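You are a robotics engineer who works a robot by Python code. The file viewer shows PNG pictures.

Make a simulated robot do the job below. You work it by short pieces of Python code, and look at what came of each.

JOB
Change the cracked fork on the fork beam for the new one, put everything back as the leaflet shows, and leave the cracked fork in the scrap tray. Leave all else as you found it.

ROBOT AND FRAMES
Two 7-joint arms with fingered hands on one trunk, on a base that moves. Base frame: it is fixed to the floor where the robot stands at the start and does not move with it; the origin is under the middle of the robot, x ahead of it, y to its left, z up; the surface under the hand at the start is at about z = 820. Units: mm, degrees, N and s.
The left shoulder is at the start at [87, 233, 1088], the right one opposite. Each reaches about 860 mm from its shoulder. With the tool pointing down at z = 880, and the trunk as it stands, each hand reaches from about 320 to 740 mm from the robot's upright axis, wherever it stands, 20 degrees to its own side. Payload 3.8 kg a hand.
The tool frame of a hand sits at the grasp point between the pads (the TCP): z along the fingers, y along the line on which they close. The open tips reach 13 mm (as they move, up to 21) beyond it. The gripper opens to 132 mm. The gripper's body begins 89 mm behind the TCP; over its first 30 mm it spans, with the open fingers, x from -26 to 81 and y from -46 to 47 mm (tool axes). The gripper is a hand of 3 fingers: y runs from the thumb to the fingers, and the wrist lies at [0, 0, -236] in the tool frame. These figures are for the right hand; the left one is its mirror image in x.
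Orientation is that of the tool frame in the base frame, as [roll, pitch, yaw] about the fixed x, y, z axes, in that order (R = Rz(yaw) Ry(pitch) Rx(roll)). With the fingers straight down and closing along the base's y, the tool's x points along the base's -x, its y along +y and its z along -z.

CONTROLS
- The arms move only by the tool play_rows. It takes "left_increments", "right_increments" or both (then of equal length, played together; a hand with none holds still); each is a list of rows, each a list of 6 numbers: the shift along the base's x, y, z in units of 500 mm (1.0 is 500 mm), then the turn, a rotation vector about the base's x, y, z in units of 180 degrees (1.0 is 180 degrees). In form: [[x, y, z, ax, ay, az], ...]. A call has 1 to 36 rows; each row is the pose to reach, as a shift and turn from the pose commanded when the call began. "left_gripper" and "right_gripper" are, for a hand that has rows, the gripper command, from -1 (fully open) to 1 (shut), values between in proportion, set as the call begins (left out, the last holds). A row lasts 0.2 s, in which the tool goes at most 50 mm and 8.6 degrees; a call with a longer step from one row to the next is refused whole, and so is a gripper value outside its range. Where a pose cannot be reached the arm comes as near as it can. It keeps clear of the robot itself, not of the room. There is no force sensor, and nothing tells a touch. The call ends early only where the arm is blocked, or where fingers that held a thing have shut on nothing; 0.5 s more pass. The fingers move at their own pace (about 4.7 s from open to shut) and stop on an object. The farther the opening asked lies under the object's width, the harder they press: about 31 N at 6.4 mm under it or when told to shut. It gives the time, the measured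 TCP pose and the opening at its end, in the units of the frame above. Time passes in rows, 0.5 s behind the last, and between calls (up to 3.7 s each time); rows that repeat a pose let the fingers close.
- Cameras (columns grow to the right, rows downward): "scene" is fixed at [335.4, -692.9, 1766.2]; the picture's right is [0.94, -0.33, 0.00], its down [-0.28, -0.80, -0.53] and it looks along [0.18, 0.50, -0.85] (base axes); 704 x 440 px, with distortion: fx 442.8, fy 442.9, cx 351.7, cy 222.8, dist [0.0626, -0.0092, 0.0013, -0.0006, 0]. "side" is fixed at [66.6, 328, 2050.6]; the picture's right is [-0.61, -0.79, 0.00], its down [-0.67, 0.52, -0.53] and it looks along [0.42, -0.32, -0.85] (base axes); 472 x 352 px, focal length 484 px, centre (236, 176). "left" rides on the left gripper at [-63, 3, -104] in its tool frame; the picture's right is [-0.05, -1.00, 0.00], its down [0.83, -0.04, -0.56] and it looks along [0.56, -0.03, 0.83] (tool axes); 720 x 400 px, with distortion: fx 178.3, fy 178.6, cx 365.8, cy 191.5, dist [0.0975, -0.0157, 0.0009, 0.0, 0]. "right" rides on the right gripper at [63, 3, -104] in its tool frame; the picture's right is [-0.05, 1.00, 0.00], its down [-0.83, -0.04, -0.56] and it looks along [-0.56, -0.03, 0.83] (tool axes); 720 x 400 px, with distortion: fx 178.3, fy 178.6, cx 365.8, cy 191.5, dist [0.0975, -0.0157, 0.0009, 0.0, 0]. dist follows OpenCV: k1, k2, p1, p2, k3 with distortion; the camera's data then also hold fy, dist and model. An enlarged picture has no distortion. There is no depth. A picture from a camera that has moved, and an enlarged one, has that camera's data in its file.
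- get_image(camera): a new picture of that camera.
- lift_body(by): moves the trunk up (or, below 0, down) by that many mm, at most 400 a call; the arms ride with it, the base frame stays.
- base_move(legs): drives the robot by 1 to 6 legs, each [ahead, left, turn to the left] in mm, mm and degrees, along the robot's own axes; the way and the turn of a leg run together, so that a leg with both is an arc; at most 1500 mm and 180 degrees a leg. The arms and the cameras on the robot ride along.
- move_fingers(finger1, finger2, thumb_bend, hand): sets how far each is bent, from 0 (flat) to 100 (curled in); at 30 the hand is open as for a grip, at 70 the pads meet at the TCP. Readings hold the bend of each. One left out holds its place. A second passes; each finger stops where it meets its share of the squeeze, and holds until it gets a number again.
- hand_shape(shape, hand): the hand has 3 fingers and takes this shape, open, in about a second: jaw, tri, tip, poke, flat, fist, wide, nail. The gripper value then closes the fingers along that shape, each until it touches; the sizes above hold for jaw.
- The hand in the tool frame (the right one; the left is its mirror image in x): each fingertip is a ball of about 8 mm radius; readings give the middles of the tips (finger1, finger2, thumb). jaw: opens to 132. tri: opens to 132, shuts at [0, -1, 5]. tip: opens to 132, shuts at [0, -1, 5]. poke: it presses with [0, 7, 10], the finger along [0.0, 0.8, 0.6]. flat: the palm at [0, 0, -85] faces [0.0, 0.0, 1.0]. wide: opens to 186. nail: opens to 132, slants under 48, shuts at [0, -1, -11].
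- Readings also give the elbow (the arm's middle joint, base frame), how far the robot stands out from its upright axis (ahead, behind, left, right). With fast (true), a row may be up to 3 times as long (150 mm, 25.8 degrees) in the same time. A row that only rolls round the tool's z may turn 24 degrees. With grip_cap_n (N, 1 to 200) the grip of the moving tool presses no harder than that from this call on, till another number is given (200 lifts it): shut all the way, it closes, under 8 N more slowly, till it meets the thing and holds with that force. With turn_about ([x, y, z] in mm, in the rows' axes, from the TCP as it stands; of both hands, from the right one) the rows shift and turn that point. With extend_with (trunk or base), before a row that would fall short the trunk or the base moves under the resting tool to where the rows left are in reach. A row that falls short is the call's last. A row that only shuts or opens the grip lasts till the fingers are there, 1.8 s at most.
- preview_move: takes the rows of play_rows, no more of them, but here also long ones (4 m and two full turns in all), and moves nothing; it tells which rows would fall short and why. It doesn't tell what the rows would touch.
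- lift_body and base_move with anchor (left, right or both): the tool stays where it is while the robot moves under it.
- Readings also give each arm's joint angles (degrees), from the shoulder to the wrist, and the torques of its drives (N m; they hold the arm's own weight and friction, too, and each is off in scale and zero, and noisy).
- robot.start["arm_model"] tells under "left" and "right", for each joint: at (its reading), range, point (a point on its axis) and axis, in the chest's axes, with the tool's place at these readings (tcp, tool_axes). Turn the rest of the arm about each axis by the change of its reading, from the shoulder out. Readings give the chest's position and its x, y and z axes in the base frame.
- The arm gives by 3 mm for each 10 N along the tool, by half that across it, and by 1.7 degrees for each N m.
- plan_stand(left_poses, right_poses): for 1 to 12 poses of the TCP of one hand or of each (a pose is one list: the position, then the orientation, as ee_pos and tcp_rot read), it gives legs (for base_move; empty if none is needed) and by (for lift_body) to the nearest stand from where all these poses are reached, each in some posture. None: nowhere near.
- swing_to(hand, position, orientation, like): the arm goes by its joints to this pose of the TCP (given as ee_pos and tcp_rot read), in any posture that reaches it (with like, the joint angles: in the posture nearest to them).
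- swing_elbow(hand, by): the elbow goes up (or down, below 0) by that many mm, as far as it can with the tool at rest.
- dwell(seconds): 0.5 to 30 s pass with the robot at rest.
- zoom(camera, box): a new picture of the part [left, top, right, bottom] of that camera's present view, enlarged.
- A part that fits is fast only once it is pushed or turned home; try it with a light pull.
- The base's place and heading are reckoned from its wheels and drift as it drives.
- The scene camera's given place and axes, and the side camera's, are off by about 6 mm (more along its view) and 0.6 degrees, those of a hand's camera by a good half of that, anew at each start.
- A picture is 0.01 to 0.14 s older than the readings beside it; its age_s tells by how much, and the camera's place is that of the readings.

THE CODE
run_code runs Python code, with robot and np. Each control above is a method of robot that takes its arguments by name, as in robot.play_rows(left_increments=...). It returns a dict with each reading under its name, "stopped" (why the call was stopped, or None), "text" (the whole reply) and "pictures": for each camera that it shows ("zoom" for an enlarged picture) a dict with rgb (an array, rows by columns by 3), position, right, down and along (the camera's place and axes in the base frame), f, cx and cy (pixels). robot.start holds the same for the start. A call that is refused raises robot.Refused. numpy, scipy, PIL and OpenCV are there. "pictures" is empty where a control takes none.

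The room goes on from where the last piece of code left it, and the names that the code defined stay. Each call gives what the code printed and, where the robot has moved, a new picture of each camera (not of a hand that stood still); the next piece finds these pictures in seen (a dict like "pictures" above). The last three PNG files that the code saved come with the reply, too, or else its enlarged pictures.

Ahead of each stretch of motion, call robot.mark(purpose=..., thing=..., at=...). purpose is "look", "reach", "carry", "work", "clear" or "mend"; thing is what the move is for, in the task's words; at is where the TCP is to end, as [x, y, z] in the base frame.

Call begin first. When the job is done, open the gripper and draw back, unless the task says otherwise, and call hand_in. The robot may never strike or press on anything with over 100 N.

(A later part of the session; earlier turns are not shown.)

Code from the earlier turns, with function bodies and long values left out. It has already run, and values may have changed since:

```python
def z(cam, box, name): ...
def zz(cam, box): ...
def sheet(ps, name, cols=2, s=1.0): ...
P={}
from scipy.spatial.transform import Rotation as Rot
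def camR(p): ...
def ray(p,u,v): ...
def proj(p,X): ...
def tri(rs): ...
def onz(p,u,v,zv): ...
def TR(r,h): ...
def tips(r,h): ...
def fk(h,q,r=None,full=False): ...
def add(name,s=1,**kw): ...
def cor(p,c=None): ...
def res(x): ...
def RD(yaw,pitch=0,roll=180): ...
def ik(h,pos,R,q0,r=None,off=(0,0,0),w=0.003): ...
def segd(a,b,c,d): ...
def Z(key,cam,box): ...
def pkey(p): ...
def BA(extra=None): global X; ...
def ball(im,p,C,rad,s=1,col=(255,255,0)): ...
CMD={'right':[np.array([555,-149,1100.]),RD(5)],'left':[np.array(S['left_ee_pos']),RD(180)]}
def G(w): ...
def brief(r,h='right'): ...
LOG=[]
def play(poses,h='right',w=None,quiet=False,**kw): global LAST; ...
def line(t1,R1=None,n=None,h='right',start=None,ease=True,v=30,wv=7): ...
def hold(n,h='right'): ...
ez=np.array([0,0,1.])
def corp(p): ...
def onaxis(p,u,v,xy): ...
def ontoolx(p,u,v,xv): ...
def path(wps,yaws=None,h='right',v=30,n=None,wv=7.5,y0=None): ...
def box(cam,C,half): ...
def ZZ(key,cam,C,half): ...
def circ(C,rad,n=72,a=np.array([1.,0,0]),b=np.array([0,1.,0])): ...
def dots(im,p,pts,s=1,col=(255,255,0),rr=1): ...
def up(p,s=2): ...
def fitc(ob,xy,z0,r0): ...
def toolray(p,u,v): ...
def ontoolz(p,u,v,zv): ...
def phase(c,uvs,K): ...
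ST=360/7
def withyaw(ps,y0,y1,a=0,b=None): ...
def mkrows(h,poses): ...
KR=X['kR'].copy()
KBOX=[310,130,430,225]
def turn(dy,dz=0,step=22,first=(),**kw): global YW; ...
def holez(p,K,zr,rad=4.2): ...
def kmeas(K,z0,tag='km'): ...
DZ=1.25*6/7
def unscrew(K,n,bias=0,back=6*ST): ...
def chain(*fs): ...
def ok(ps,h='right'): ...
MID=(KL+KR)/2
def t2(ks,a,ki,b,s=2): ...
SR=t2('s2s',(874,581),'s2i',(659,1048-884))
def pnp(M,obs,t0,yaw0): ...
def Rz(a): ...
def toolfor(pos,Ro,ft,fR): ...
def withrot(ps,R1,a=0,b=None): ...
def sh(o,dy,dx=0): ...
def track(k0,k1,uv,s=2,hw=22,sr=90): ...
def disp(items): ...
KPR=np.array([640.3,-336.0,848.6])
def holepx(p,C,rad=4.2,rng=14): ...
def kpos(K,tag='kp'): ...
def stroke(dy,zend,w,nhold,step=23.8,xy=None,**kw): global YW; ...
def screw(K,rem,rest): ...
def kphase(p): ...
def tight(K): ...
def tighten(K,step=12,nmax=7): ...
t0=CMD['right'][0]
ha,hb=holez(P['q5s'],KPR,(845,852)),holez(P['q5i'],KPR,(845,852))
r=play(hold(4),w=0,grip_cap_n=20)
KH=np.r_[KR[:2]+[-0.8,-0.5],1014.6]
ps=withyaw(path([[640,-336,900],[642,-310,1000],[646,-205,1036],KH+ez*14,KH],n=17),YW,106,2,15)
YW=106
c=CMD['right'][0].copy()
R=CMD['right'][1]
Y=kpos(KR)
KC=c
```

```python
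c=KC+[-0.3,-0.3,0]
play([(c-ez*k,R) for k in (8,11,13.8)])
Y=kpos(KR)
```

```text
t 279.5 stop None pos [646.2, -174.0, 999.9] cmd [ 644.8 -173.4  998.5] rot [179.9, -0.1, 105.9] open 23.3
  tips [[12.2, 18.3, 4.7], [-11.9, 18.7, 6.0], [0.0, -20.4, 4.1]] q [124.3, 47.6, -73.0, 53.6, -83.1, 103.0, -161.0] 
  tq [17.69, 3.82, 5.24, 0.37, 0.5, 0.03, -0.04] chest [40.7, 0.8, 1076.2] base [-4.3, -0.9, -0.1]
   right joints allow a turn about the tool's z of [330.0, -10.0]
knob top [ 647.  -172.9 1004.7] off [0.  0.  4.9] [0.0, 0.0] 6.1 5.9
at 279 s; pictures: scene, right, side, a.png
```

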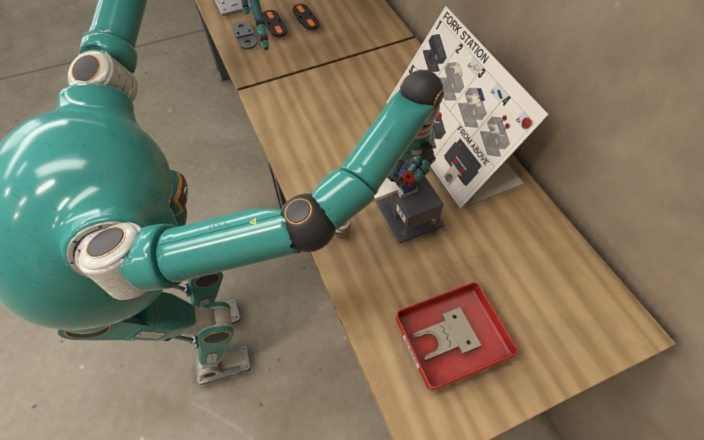

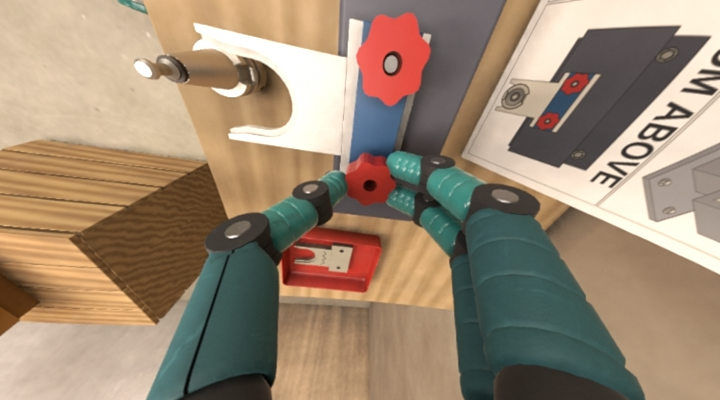

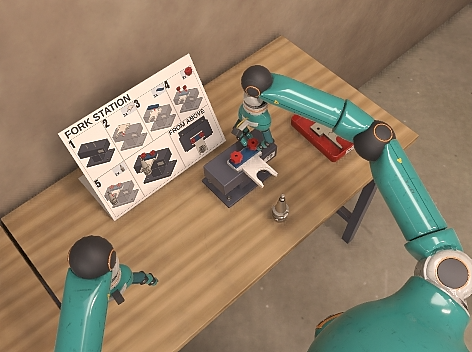

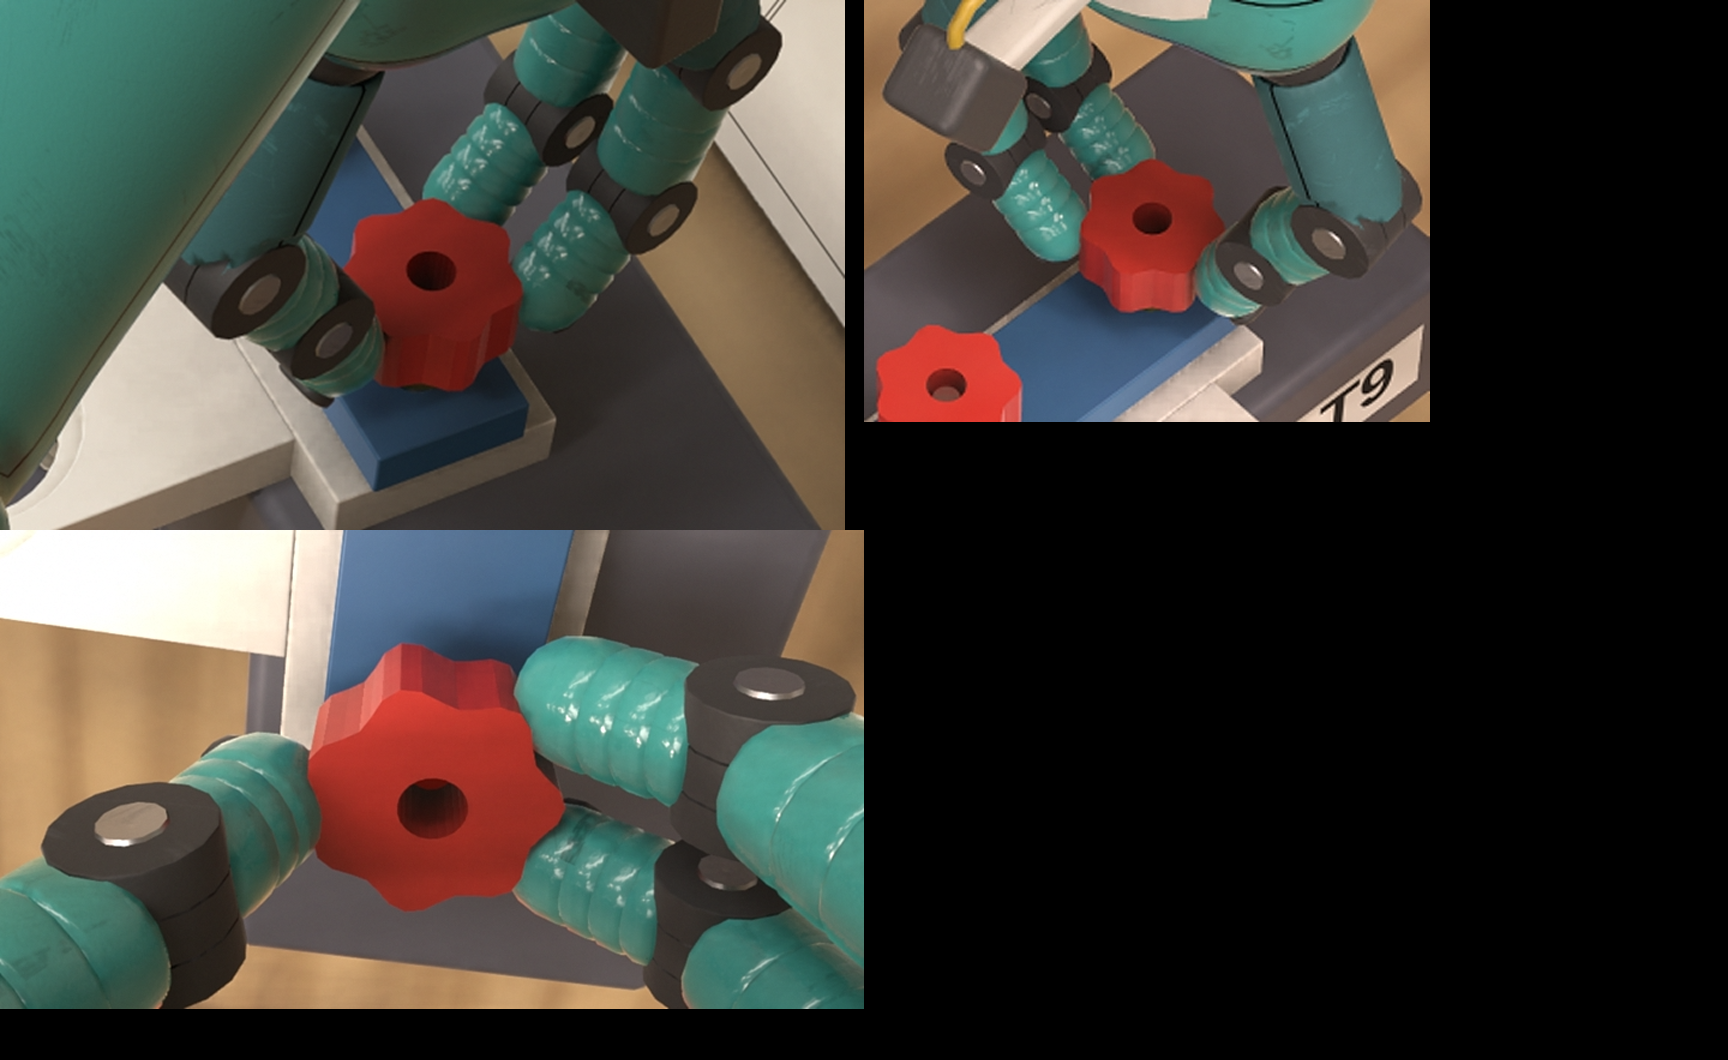

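```python
robot.mark(purpose='work',thing='right star knob',at=[float(KR[0]),float(KR[1]),float(KR[2]-6)])
z=CMD['right'][0][2]
stroke(-6*ST, z-DZ-0.5, None,0,xy=SR[0][:2])
rem=kmeas(KR,1003.5)[1]-999.7; print(rem)
```

```text
knob top: scene [2.65, 1003.2, 0.8] side [6.37, 1003.6, -0.0] expected 1003.5 tcp [646.0, -173.2, 997.4] open 22.5 tq [18.51, 2.88, 5.3, -1.38, 0.25, -0.33, 0.01] q7 145.6 t 282.6
3.8999999999999773
at 283 s; pictures: scene, right, side, a.png
```

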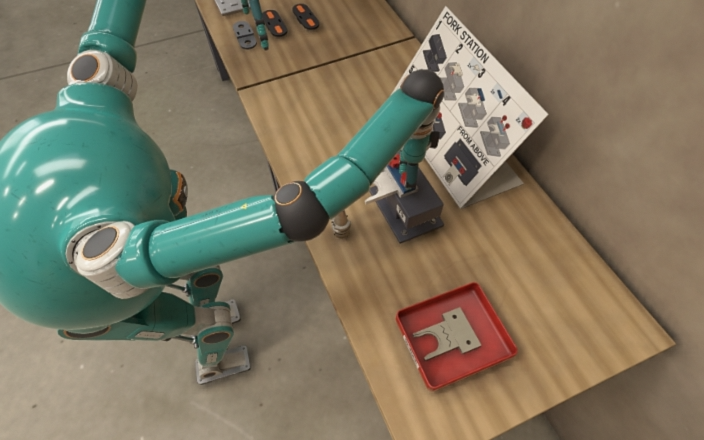

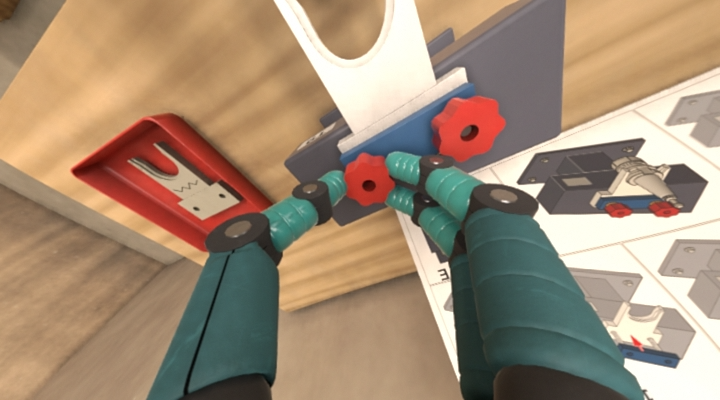

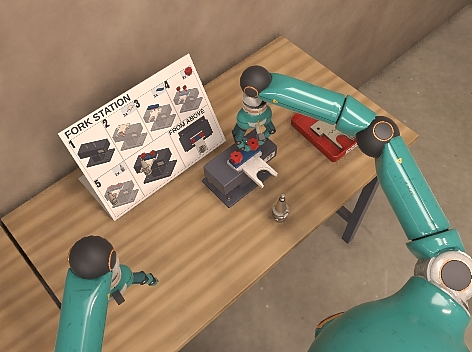

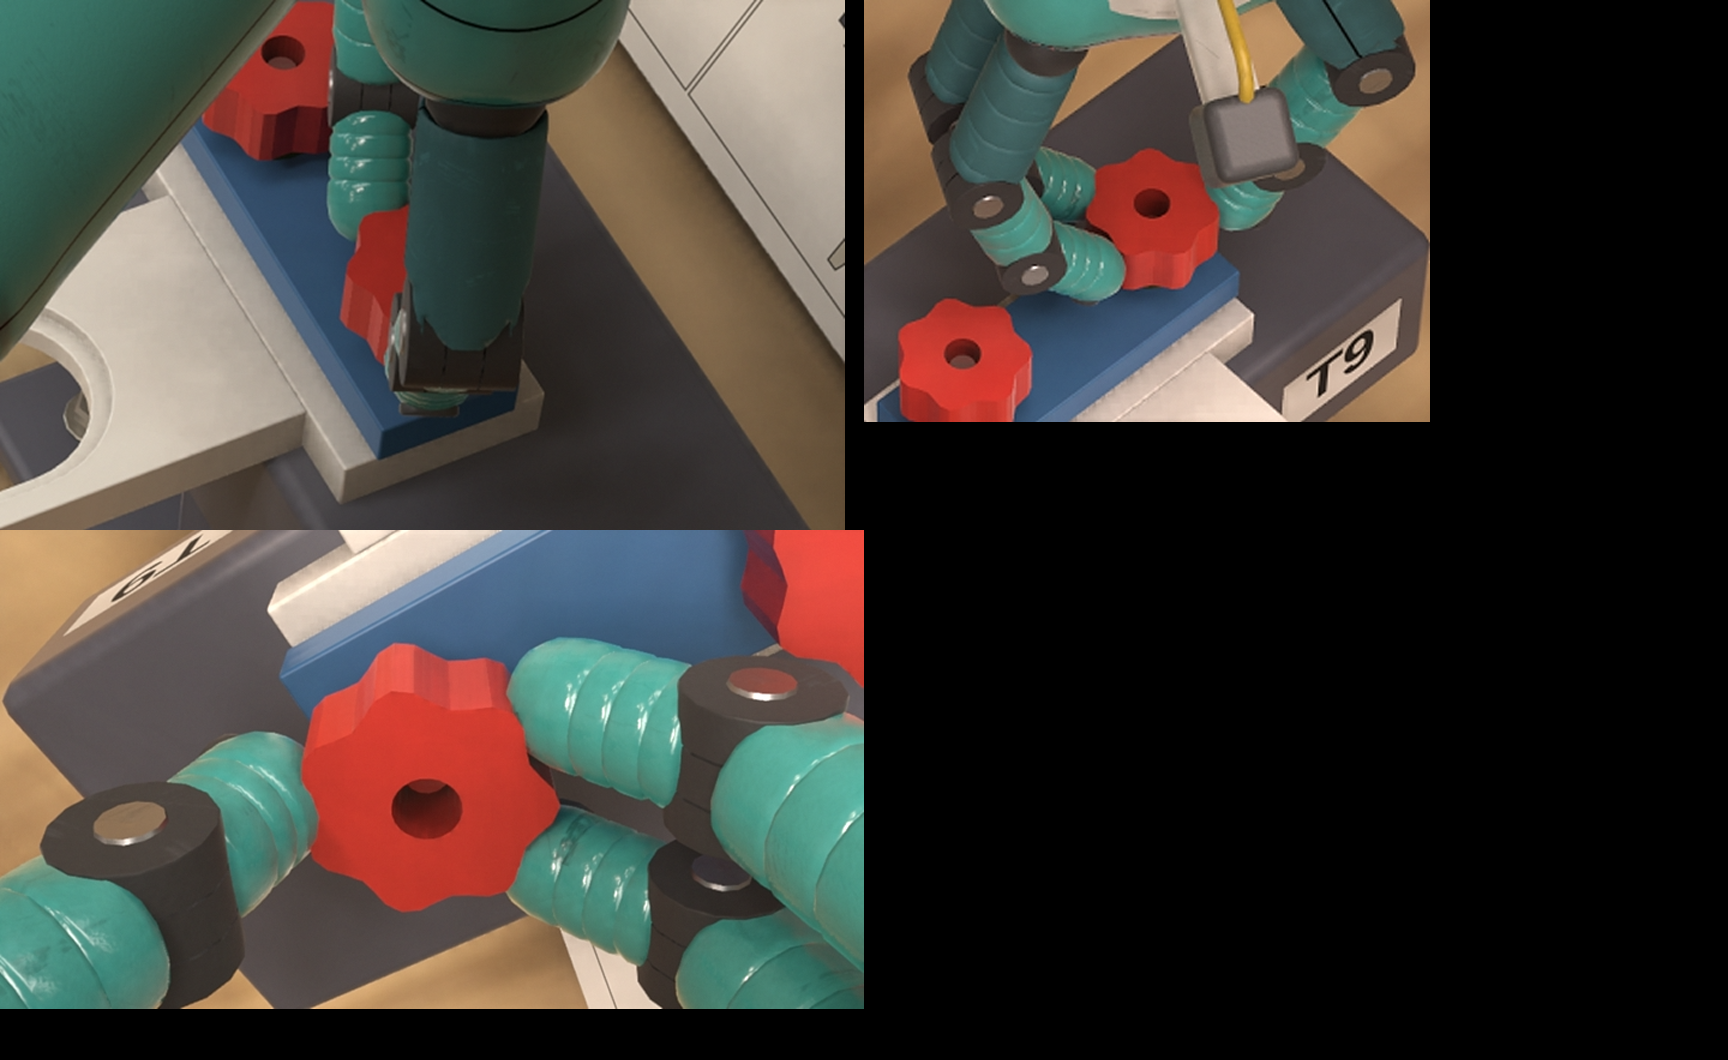

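```python
for i in range(3):
    r0=rem; rem=screw(KR,rem,999.7); print('rem',rem)
    if abs(r0-DZ-rem)>0.45: break
```

```text
grip at [646.7, -172.3, 998.7] rot [-179.8, 0.0, 157.3]
   knob top: scene [2.72, 1001.9, -0.0] side [6.44, 1002.5, -0.0] expected 1002.6 tcp [647.8, -174.2, 996.8] open 23.9 tq [18.83, 4.49, 5.37, -1.26, 0.3, 0.22, 0.06] q7 145.2 t 291.6
rem 2.7999999999999545
grip at [647.8, -174.2, 997.0] rot [179.8, -0.1, 157.3]
   knob top: scene [2.64, 1000.4, 0.2] side [6.34, 1001.5, -0.2] expected 1001.5 tcp [647.3, -172.9, 994.3] open 23.1 tq [19.74, 4.44, 4.74, -2.05, -0.22, 0.25, 0.04] q7 145.6 t 300.6
rem 1.7999999999999545
grip at [647.0, -173.9, 997.0] rot [179.6, 0.0, 157.2]
   knob top: scene [2.5, 999.4, 0.2] side [6.47, 1000.4, -0.0] expected 1000.5 tcp [647.0, -172.5, 993.5] open 22.9 tq [18.64, 4.22, 4.78, -1.42, -0.02, 0.13, 0.0] q7 145.8 t 309.6
rem 0.6999999999999318
at 310 s; pictures: scene, right, side, a.png
```

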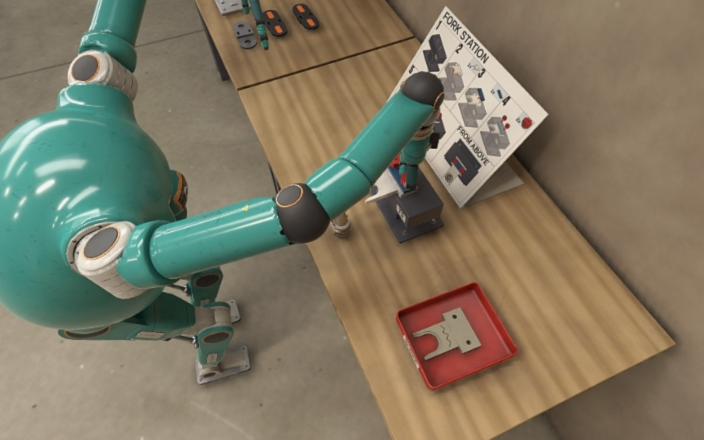

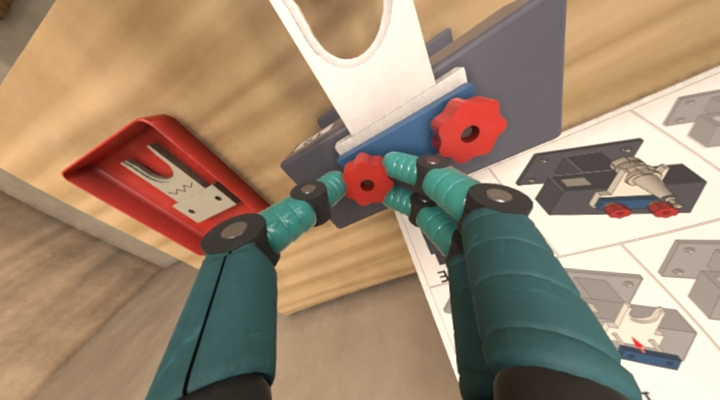

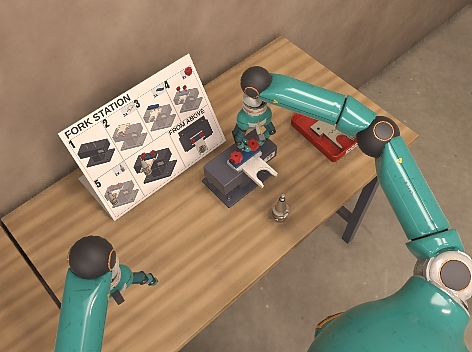

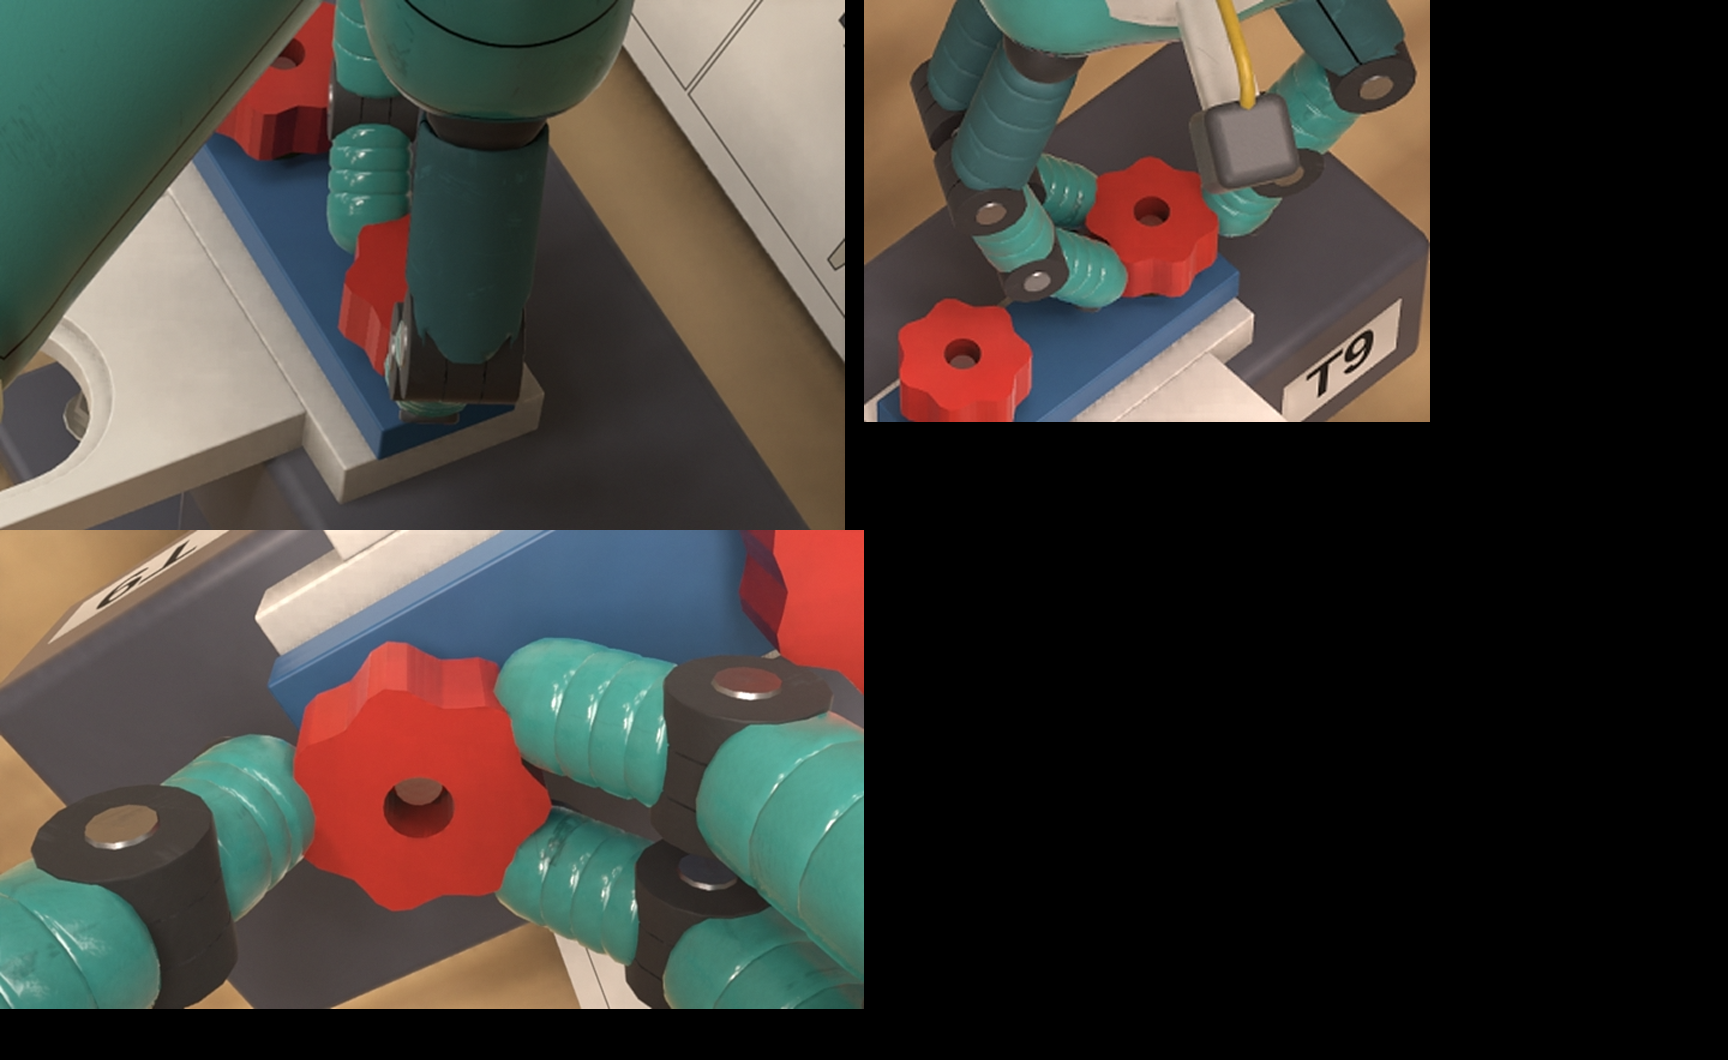

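```python
zg=KR[2]+rem-5.6
r=stroke(6*ST+1,zg,37,3); print(r['right_ee_pos'],YW)
stroke(-280,zg-1.2,0,3,grip_cap_n=200)
tight(KR)
```

```text
[646.9, -173.4, 995.3] 107.0
   knob top: scene [6.49, 999.48, -0.0] side [6.74, 999.48, -0.0] expected 999.78 tcp [646.8, -171.1, 993.7] open 23.7 tq [18.93, 4.16, 5.3, -2.11, -0.3, -0.13, 0.09] q7 116.6 t 318.6
   yaw cmd -173.0 is -172.8 phase (14.2, 14.7)
at 319 s; pictures: scene, right, side, a.png
```

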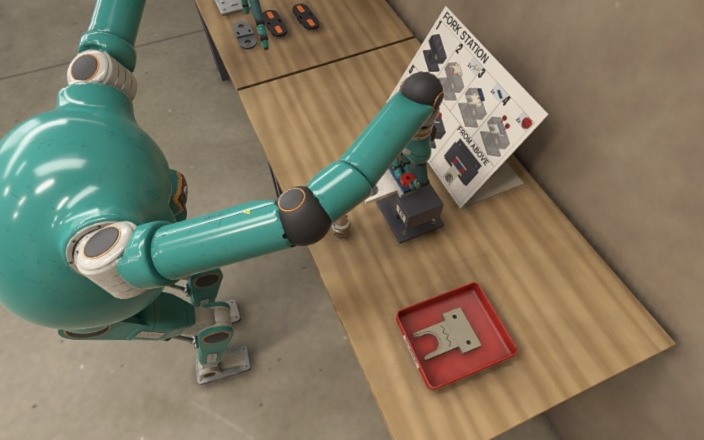

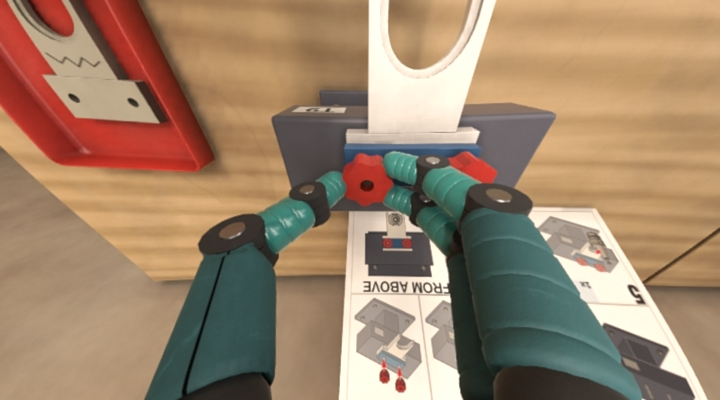

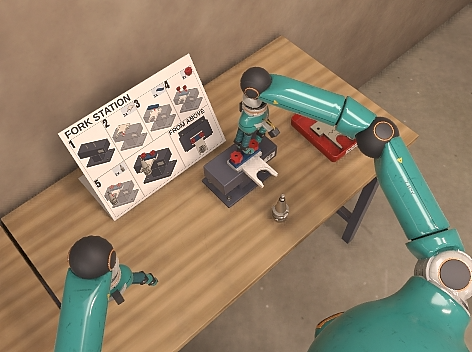

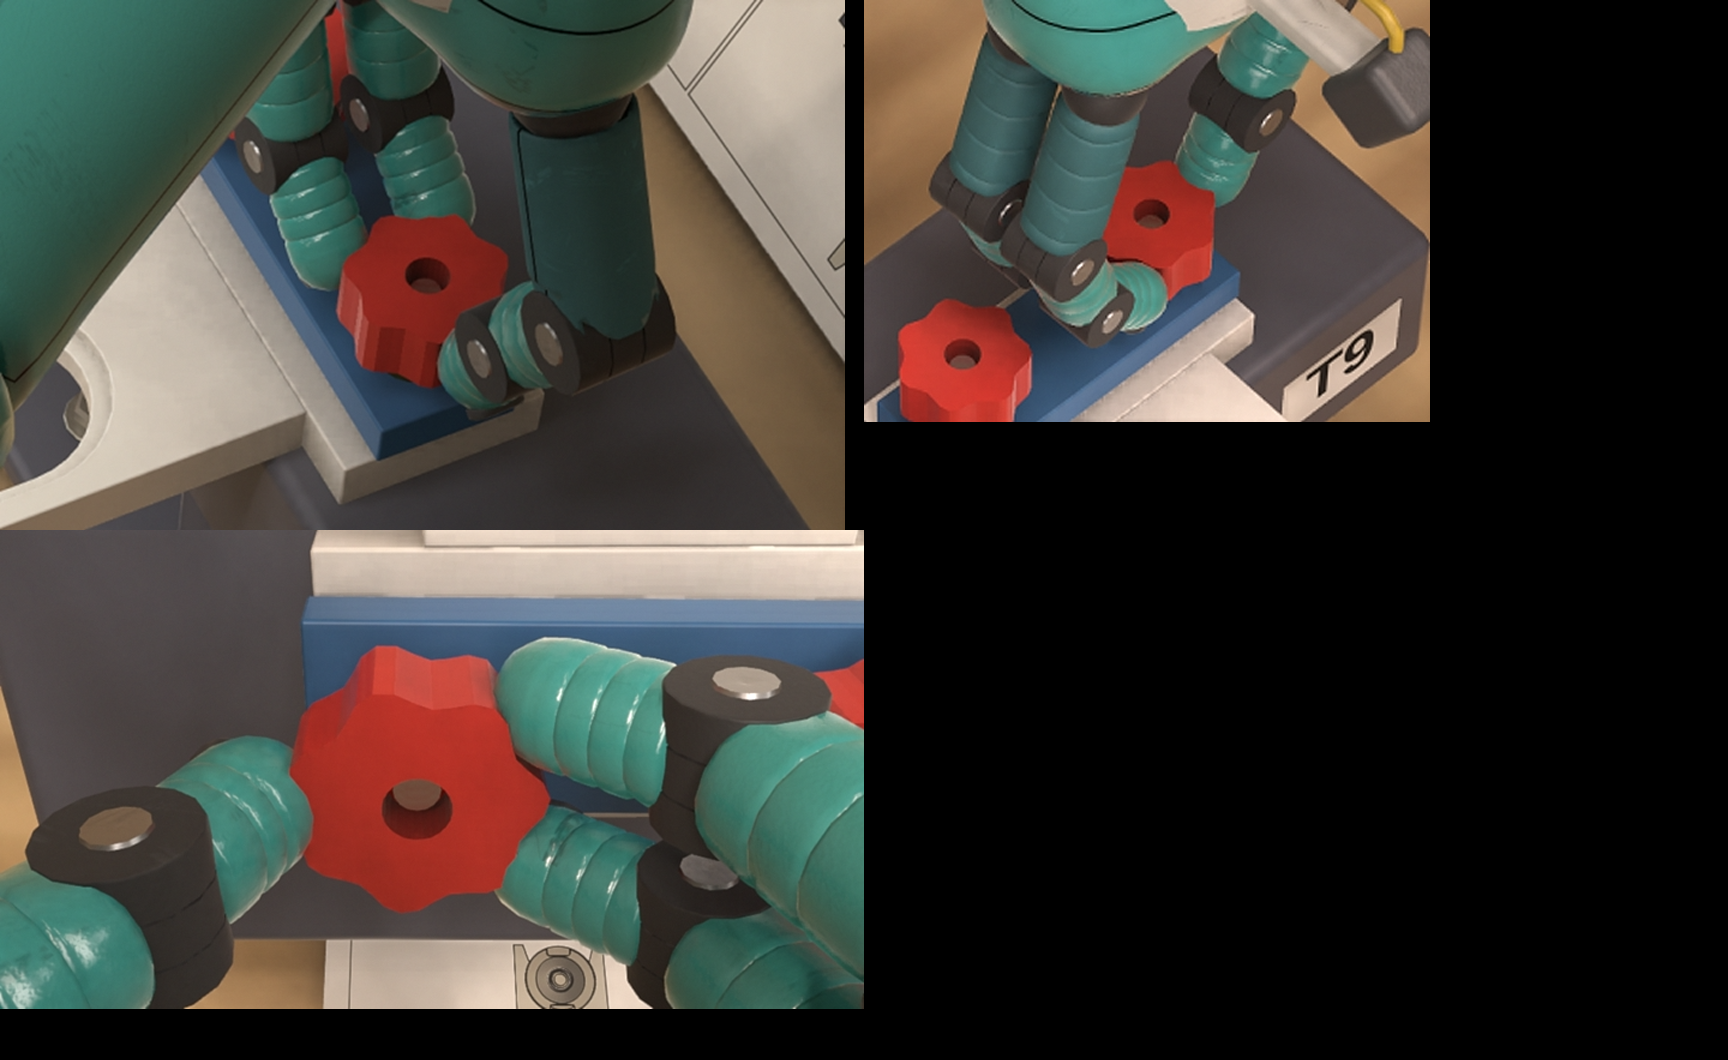

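```python
for c_,R_,r_ in LOG:
    if 245<r_['time']<268: print(r_['time'],c_.round(1),round(Rot.from_matrix(R_).as_euler('xyz',degrees=True)[2],1),r_['right_tcp_rot'][2],r_['right_joint torques'][6],r_['right_opening'])
turn(-26,step=9,quiet=True); tight(KR)
```

```text
249.2 [ 642.2 -113.2  994.6] 161.4 161.4 0.02 25.3
253.9 [ 642.2 -113.2  994.9] 113.0 113.0 -0.03 38.1
257.4 [ 642.2 -113.2  994.2] -62.0 -62.4 0.03 24.4
258.4 [ 642.2 -113.2  994.1] -97.0 -97.2 0.03 24.4
259.1 [ 642.2 -113.2  994.1] -109.0 -109.1 0.02 24.4
259.8 [ 642.2 -113.2  994.1] -121.0 -121.1 0.08 24.4
260.6 [ 642.2 -113.2  994.1] -133.0 -133.0 0.09 24.4
261.4 [ 642.2 -113.2  994.1] -145.0 -144.9 0.06 24.4
262.2 [ 642.2 -113.2  994.1] -157.0 -156.9 0.15 24.7
262.9 [ 642.2 -113.2  994.1] -169.0 -168.9 0.19 24.7
263.6 [ 642.2 -113.2  994.1] 179.0 179.5 0.29 24.7
264.3 [ 642.2 -113.2  994.1] 165.0 165.5 0.4 24.7
266.8 [ 642.2 -113.2 1022.1] 165.0 165.0 -0.03 40.0
   knob top: scene [3.24, 999.58, 0.2] side [6.6, 999.38, -0.0] expected 999.78 tcp [646.4, -170.8, 993.6] open 23.8 tq [18.31, 5.38, 5.13, -2.63, -0.28, -0.33, 0.3] q7 141.4 t 319.5
   yaw cmd -199.0 is 161.7 phase (21.2, 15.0)
at 320 s; pictures: scene, right, side, a.png
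```

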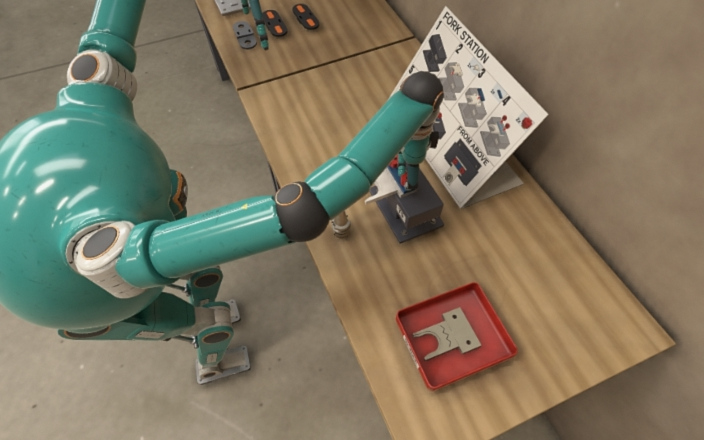

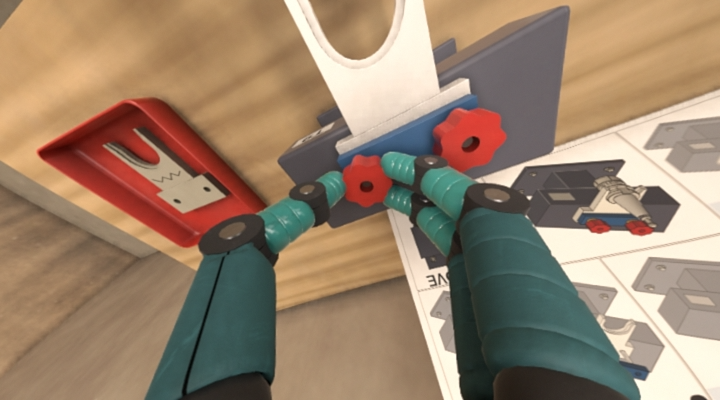

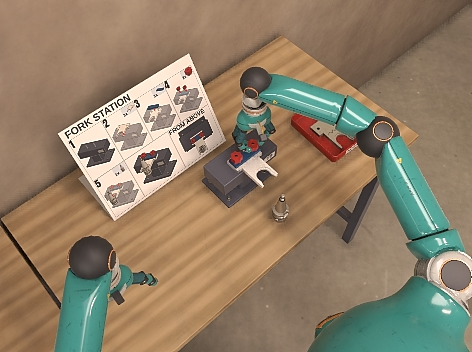

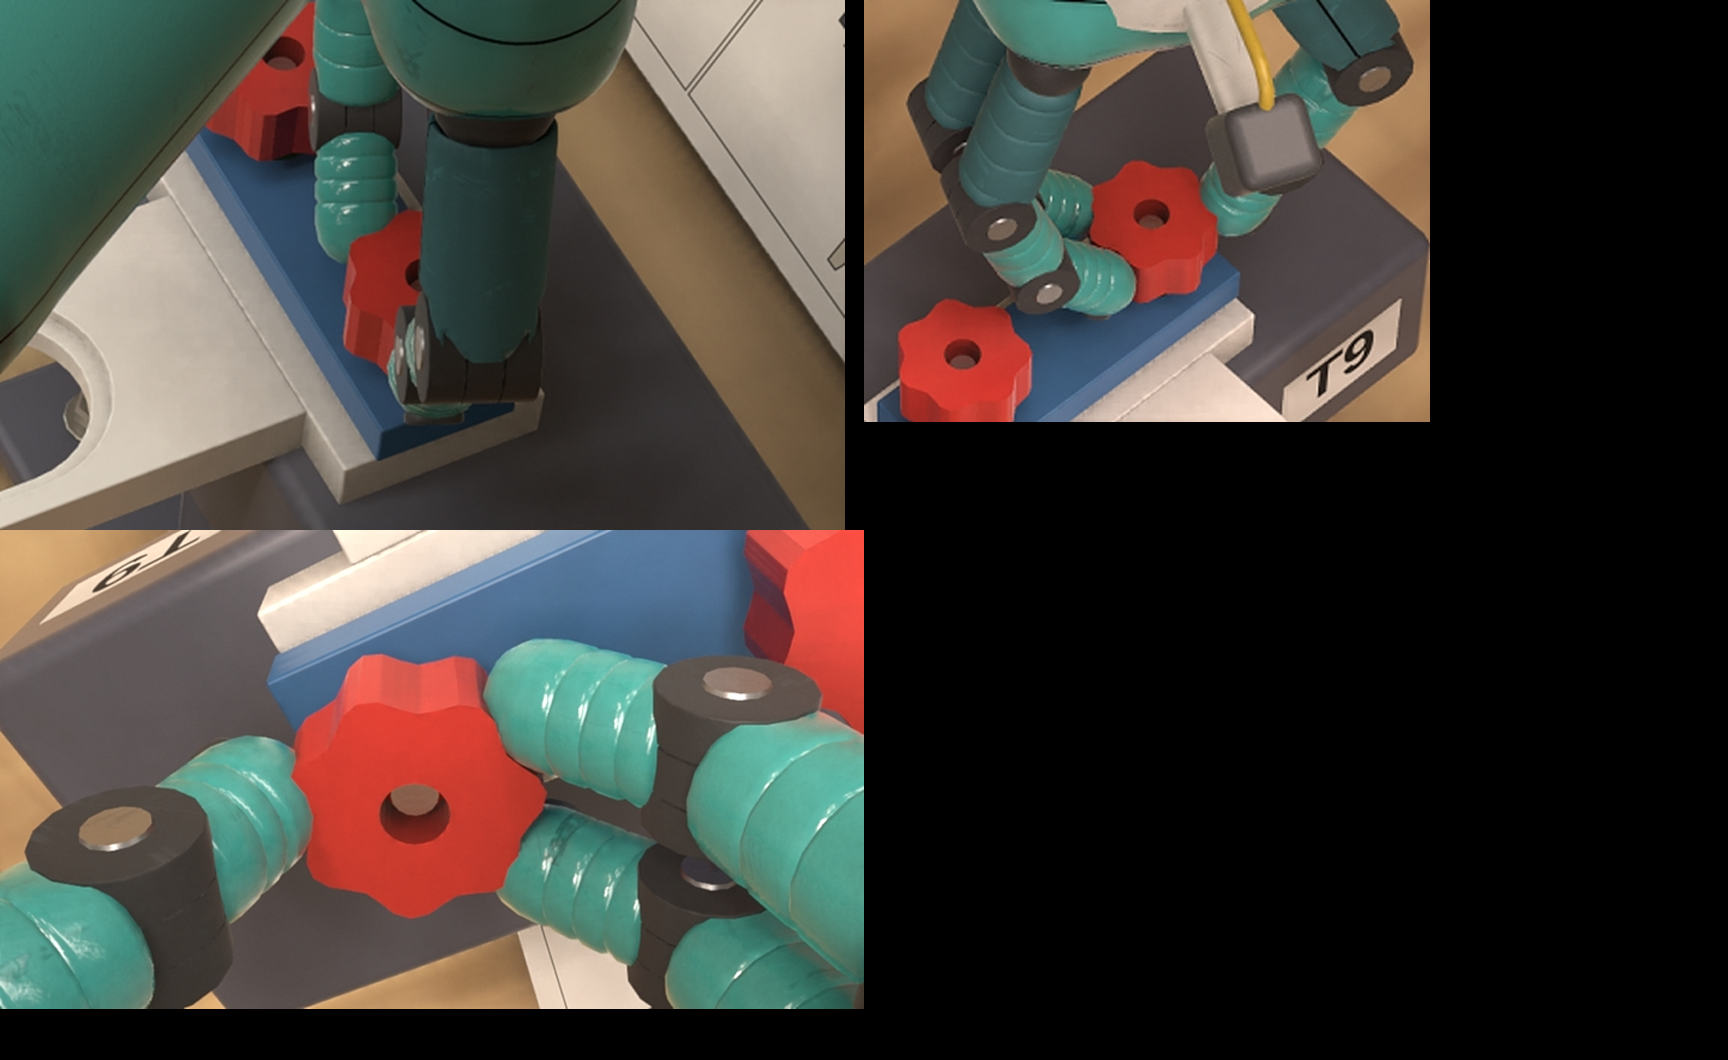

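```python
turn(-13,step=6.5,quiet=True); tight(KR)
a=ZZ('hs','scene',np.array([493,-153.5,890]),85); b=ZZ('hi','side',np.array([493,-153.5,890]),85); sheet([a,b],'b.png',2,1.5)
```

```text
knob top: scene [0.45, 1001.18, -0.6] side [5.38, 999.28, -0.2] expected 999.78 tcp [646.9, -171.9, 993.3] open 23.5 tq [18.11, 6.01, 4.7, -2.88, -0.76, -0.2, 0.4] q7 154.2 t 320.6
   yaw cmd -212.0 is 148.7 phase (25.3, 15.5)
at 321 s; pictures: scene, right, side, a.png
```

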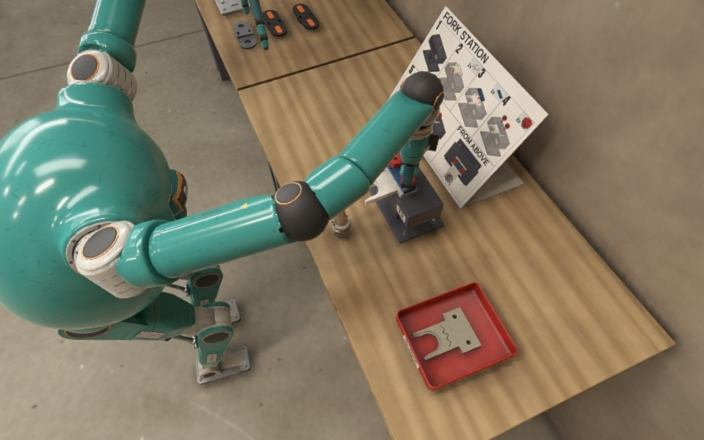

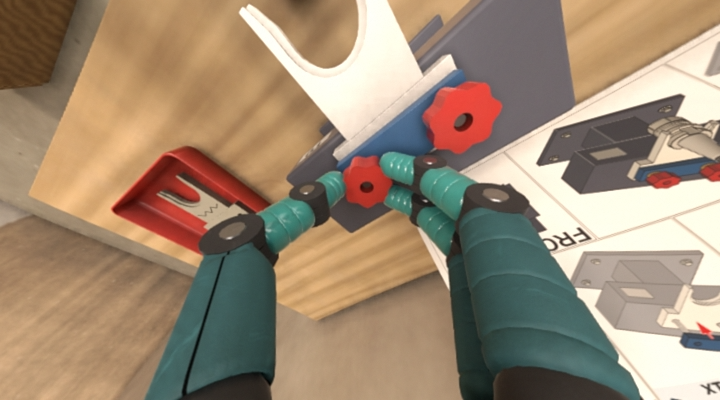

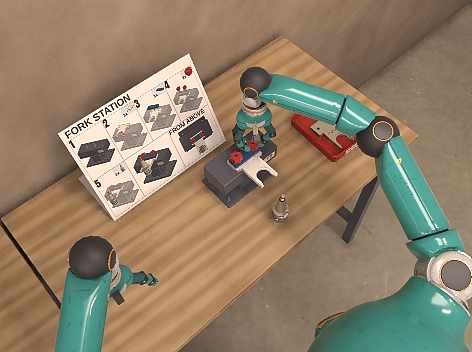

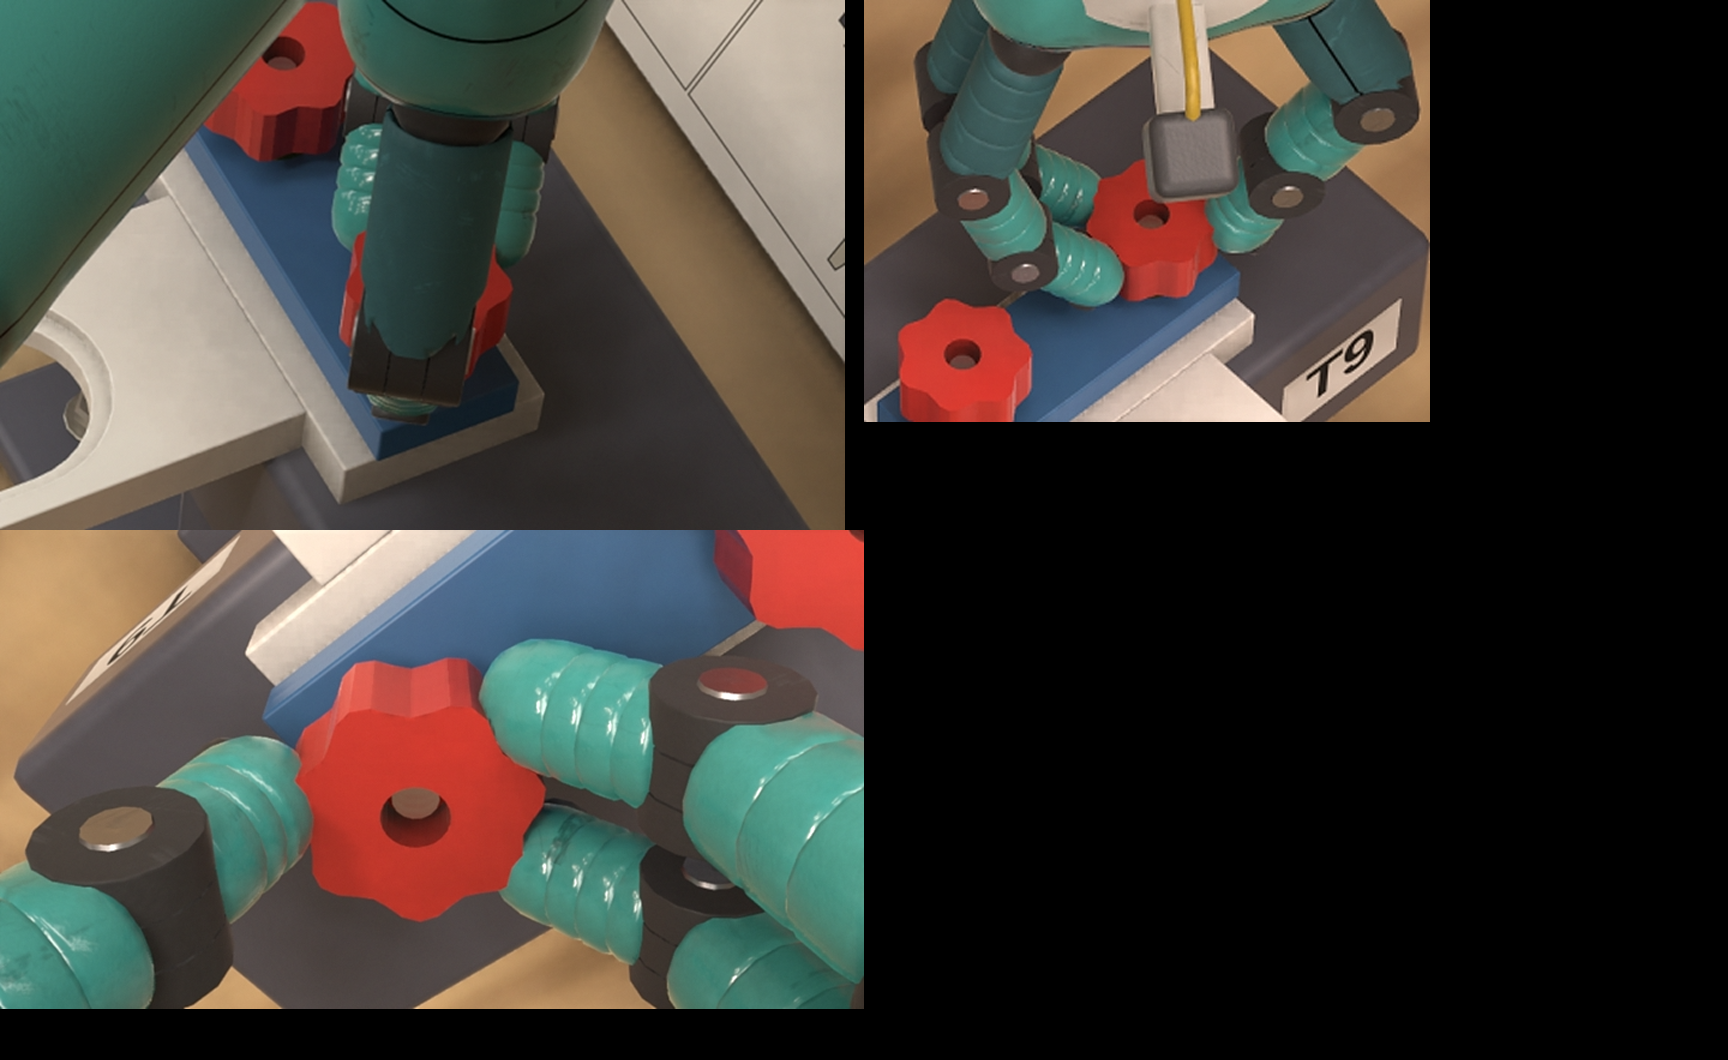

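```python
sheet([P['hs'],P['hi']],'c.png',2,1.5)
for c_,R_,r_ in LOG[:14]:
    print(r_['time'],c_.round(1),Rot.from_matrix(R_).as_euler('xyz',degrees=True).round(1),r_['right_ee_pos'],r_['right_tcp_rot'],r_['right_opening'],r_['right_joint torques'])
sheet([P['h1'],P['sc1'],P['si1']],'d.png',2,1.3)
print(list(P.keys()))
```

```text
8.3 [ 568.5 -147.7  995. ] [180.    0.    4.5] [569.2, -147.1, 993.7] [180.0, 0.1, 4.8] 46.2 [16.3, 3.99, 6.35, -0.98, -0.11, -0.06, -0.04]
10.1 [ 567.8 -148.3  991.5] [180.    0.    4.5] [568.0, -147.2, 991.1] [179.9, 0.1, 4.8] 20.0 [16.76, 3.42, 6.71, -1.29, -0.28, -0.12, 0.02]
11.4 [ 555.8 -149.2  991.5] [180.    0.    4.5] [556.6, -149.2, 991.6] [179.9, 0.0, 4.8] 19.9 [15.85, 3.24, 6.48, -0.9, 0.39, 0.15, 0.0]
14.6 [ 493.  -154.1  929.5] [180.    0.    4.5] [492.2, -154.7, 928.9] [180.0, 0.1, 4.8] 19.4 [16.63, 4.05, 8.27, -1.82, 0.0, 0.05, -0.05]
16.0 [ 493.  -154.1  898.5] [180.    0.    4.5] [493.0, -153.2, 899.4] [180.0, 0.1, 4.8] 19.4 [16.84, 3.61, 8.37, -1.7, -0.06, -0.02, -0.04]
17.2 [ 493.  -154.1  895.3] [180.    0.    4.5] [493.1, -152.6, 897.2] [179.9, 0.0, 4.8] 18.1 [13.22, 4.21, 5.97, -0.68, -0.1, 0.23, -0.09]
20.2 [ 493.  -153.6  975. ] [180.    0.    4.5] [492.4, -152.7, 974.9] [180.0, 0.1, 4.8] 42.7 [15.21, 2.4, 6.74, -1.95, 0.08, 0.12, -0.06]
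25.7 [ 646.5 -172.8 1022.4] [180.    0.  157.9] [646.8, -173.3, 1022.9] [179.8, -0.1, 157.7] 39.9 [19.0, 4.01, 4.24, -2.22, 0.0, -0.03, 0.0]
26.8 [ 646.8 -172.7  997.6] [180.    0.  157.9] [646.1, -172.4, 997.1] [180.0, -0.2, 157.9] 39.9 [18.41, 3.74, 4.64, -2.22, 0.01, 0.0, 0.03]
28.3 [ 646.8 -172.7  997.6] [180.    0.  157.9] [645.4, -174.0, 996.3] [179.9, -0.2, 157.9] 23.3 [19.37, 3.47, 5.94, -2.34, 0.25, -0.37, 0.03]
30.2 [ 646.8 -172.7  997.6] [-180.     0.  -102.1] [647.5, -173.1, 997.1] [179.8, 0.2, -101.9] 23.4 [18.87, 3.01, 5.64, -1.4, 0.44, 0.59, -0.09]
32.4 [ 646.8 -172.7  998.8] [180.    0.  106.5] [645.6, -173.3, 998.4] [179.9, 0.1, 106.6] 23.4 [20.32, 5.25, 6.01, -1.7, -0.63, -0.43, -0.07]
36.9 [ 646.8 -172.7  999. ] [180.    0.  157.9] [648.0, -172.5, 999.3] [-179.8, -0.1, 157.6] 38.0 [18.19, 3.5, 4.39, -2.5, 0.05, 0.06, 0.01]
41.3 [ 646.8 -172.7 1001.6] [180.    0.  106.5] [646.0, -172.3, 1001.1] [-179.9, 0.0, 106.6] 24.4 [20.41, 5.82, 5.64, -1.76, -0.9, -0.41, -0.09]
['sc1', 'si1', 'r1', 'l1', 'l2', 'r2', 'sc2', 'sc3', 'sc4', 'si2', 'si3', 'sc5', 'sc6', 'si4', 'sc0', 'r0', 'si0', 'r3', 'r4', 'r5', 'r6', 'r7', 'sc7', 'si5', 'r8', 'sc8', 'si6', 'r9', 'r10', 'r11', 'h1', 'h2', 'h3', 'h3s', 'h3i', 'h3l', 'h4', 'h4i', 'h4l', 'h5', 'h5i', 'h5l', 'h6', 'h6i', 'h6b', 'k1', 'k1s', 'k1i', 'k2', 'k2s', 'k2i', 'k3', 'k3s', 'k3i', 'k4', 'k4s', 'k4i', 'kms', 'kmi', 'kmr', 'k5', 'k5s', 'k5i', 's1s', 'k6', 'k6s', 'k7', 'k7i', 's2s', 's2i', 'k8', 'b1', 'b1s', 'b1i', 'b2', 'b2s', 'b2i', 'b3', 'b3s', 'b3i', 'b4', 'b4s', 'b4i', 'b5', 'b6', 'b6s', 'b6i', 'b7', 'b7i', 'f0s', 'f0i', 'b8', 'f1', 'f2', 'f3', 'f3s', 'f3i', 't0s', 't0i', 'f4', 'f4s', 'f4i', 's3s', 's3i', 'n1', 'n1s', 'n1i', 'n2', 'n3', 'n4', 'n4s', 'n4i', 'n5s', 'n5i', 'n5', 'n6s', 'n6i', 'n6', 'n7s', 'n7i', 'n7',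 'b9', 'n8s', 'n8i', 'b10', 'b10s', 't1s', 't1i', 'h7i', 'b11', 'b11s', 'b11i', 'b12', 'b13', 'b14', 'b14s', 'b14i', 'b15', 'b15s', 'b15i', 'b16', 'q1s', 'q1i', 'b17s', 'q2', 'q3', 'q4', 'q4s', 'q4i', 'kps', 'kpi', 'kpr', 'q5s', 'q5i', 'q6', 'q6s', 'q6i', 'hs', 'hi']
at 321 s; pictures: d.png
```

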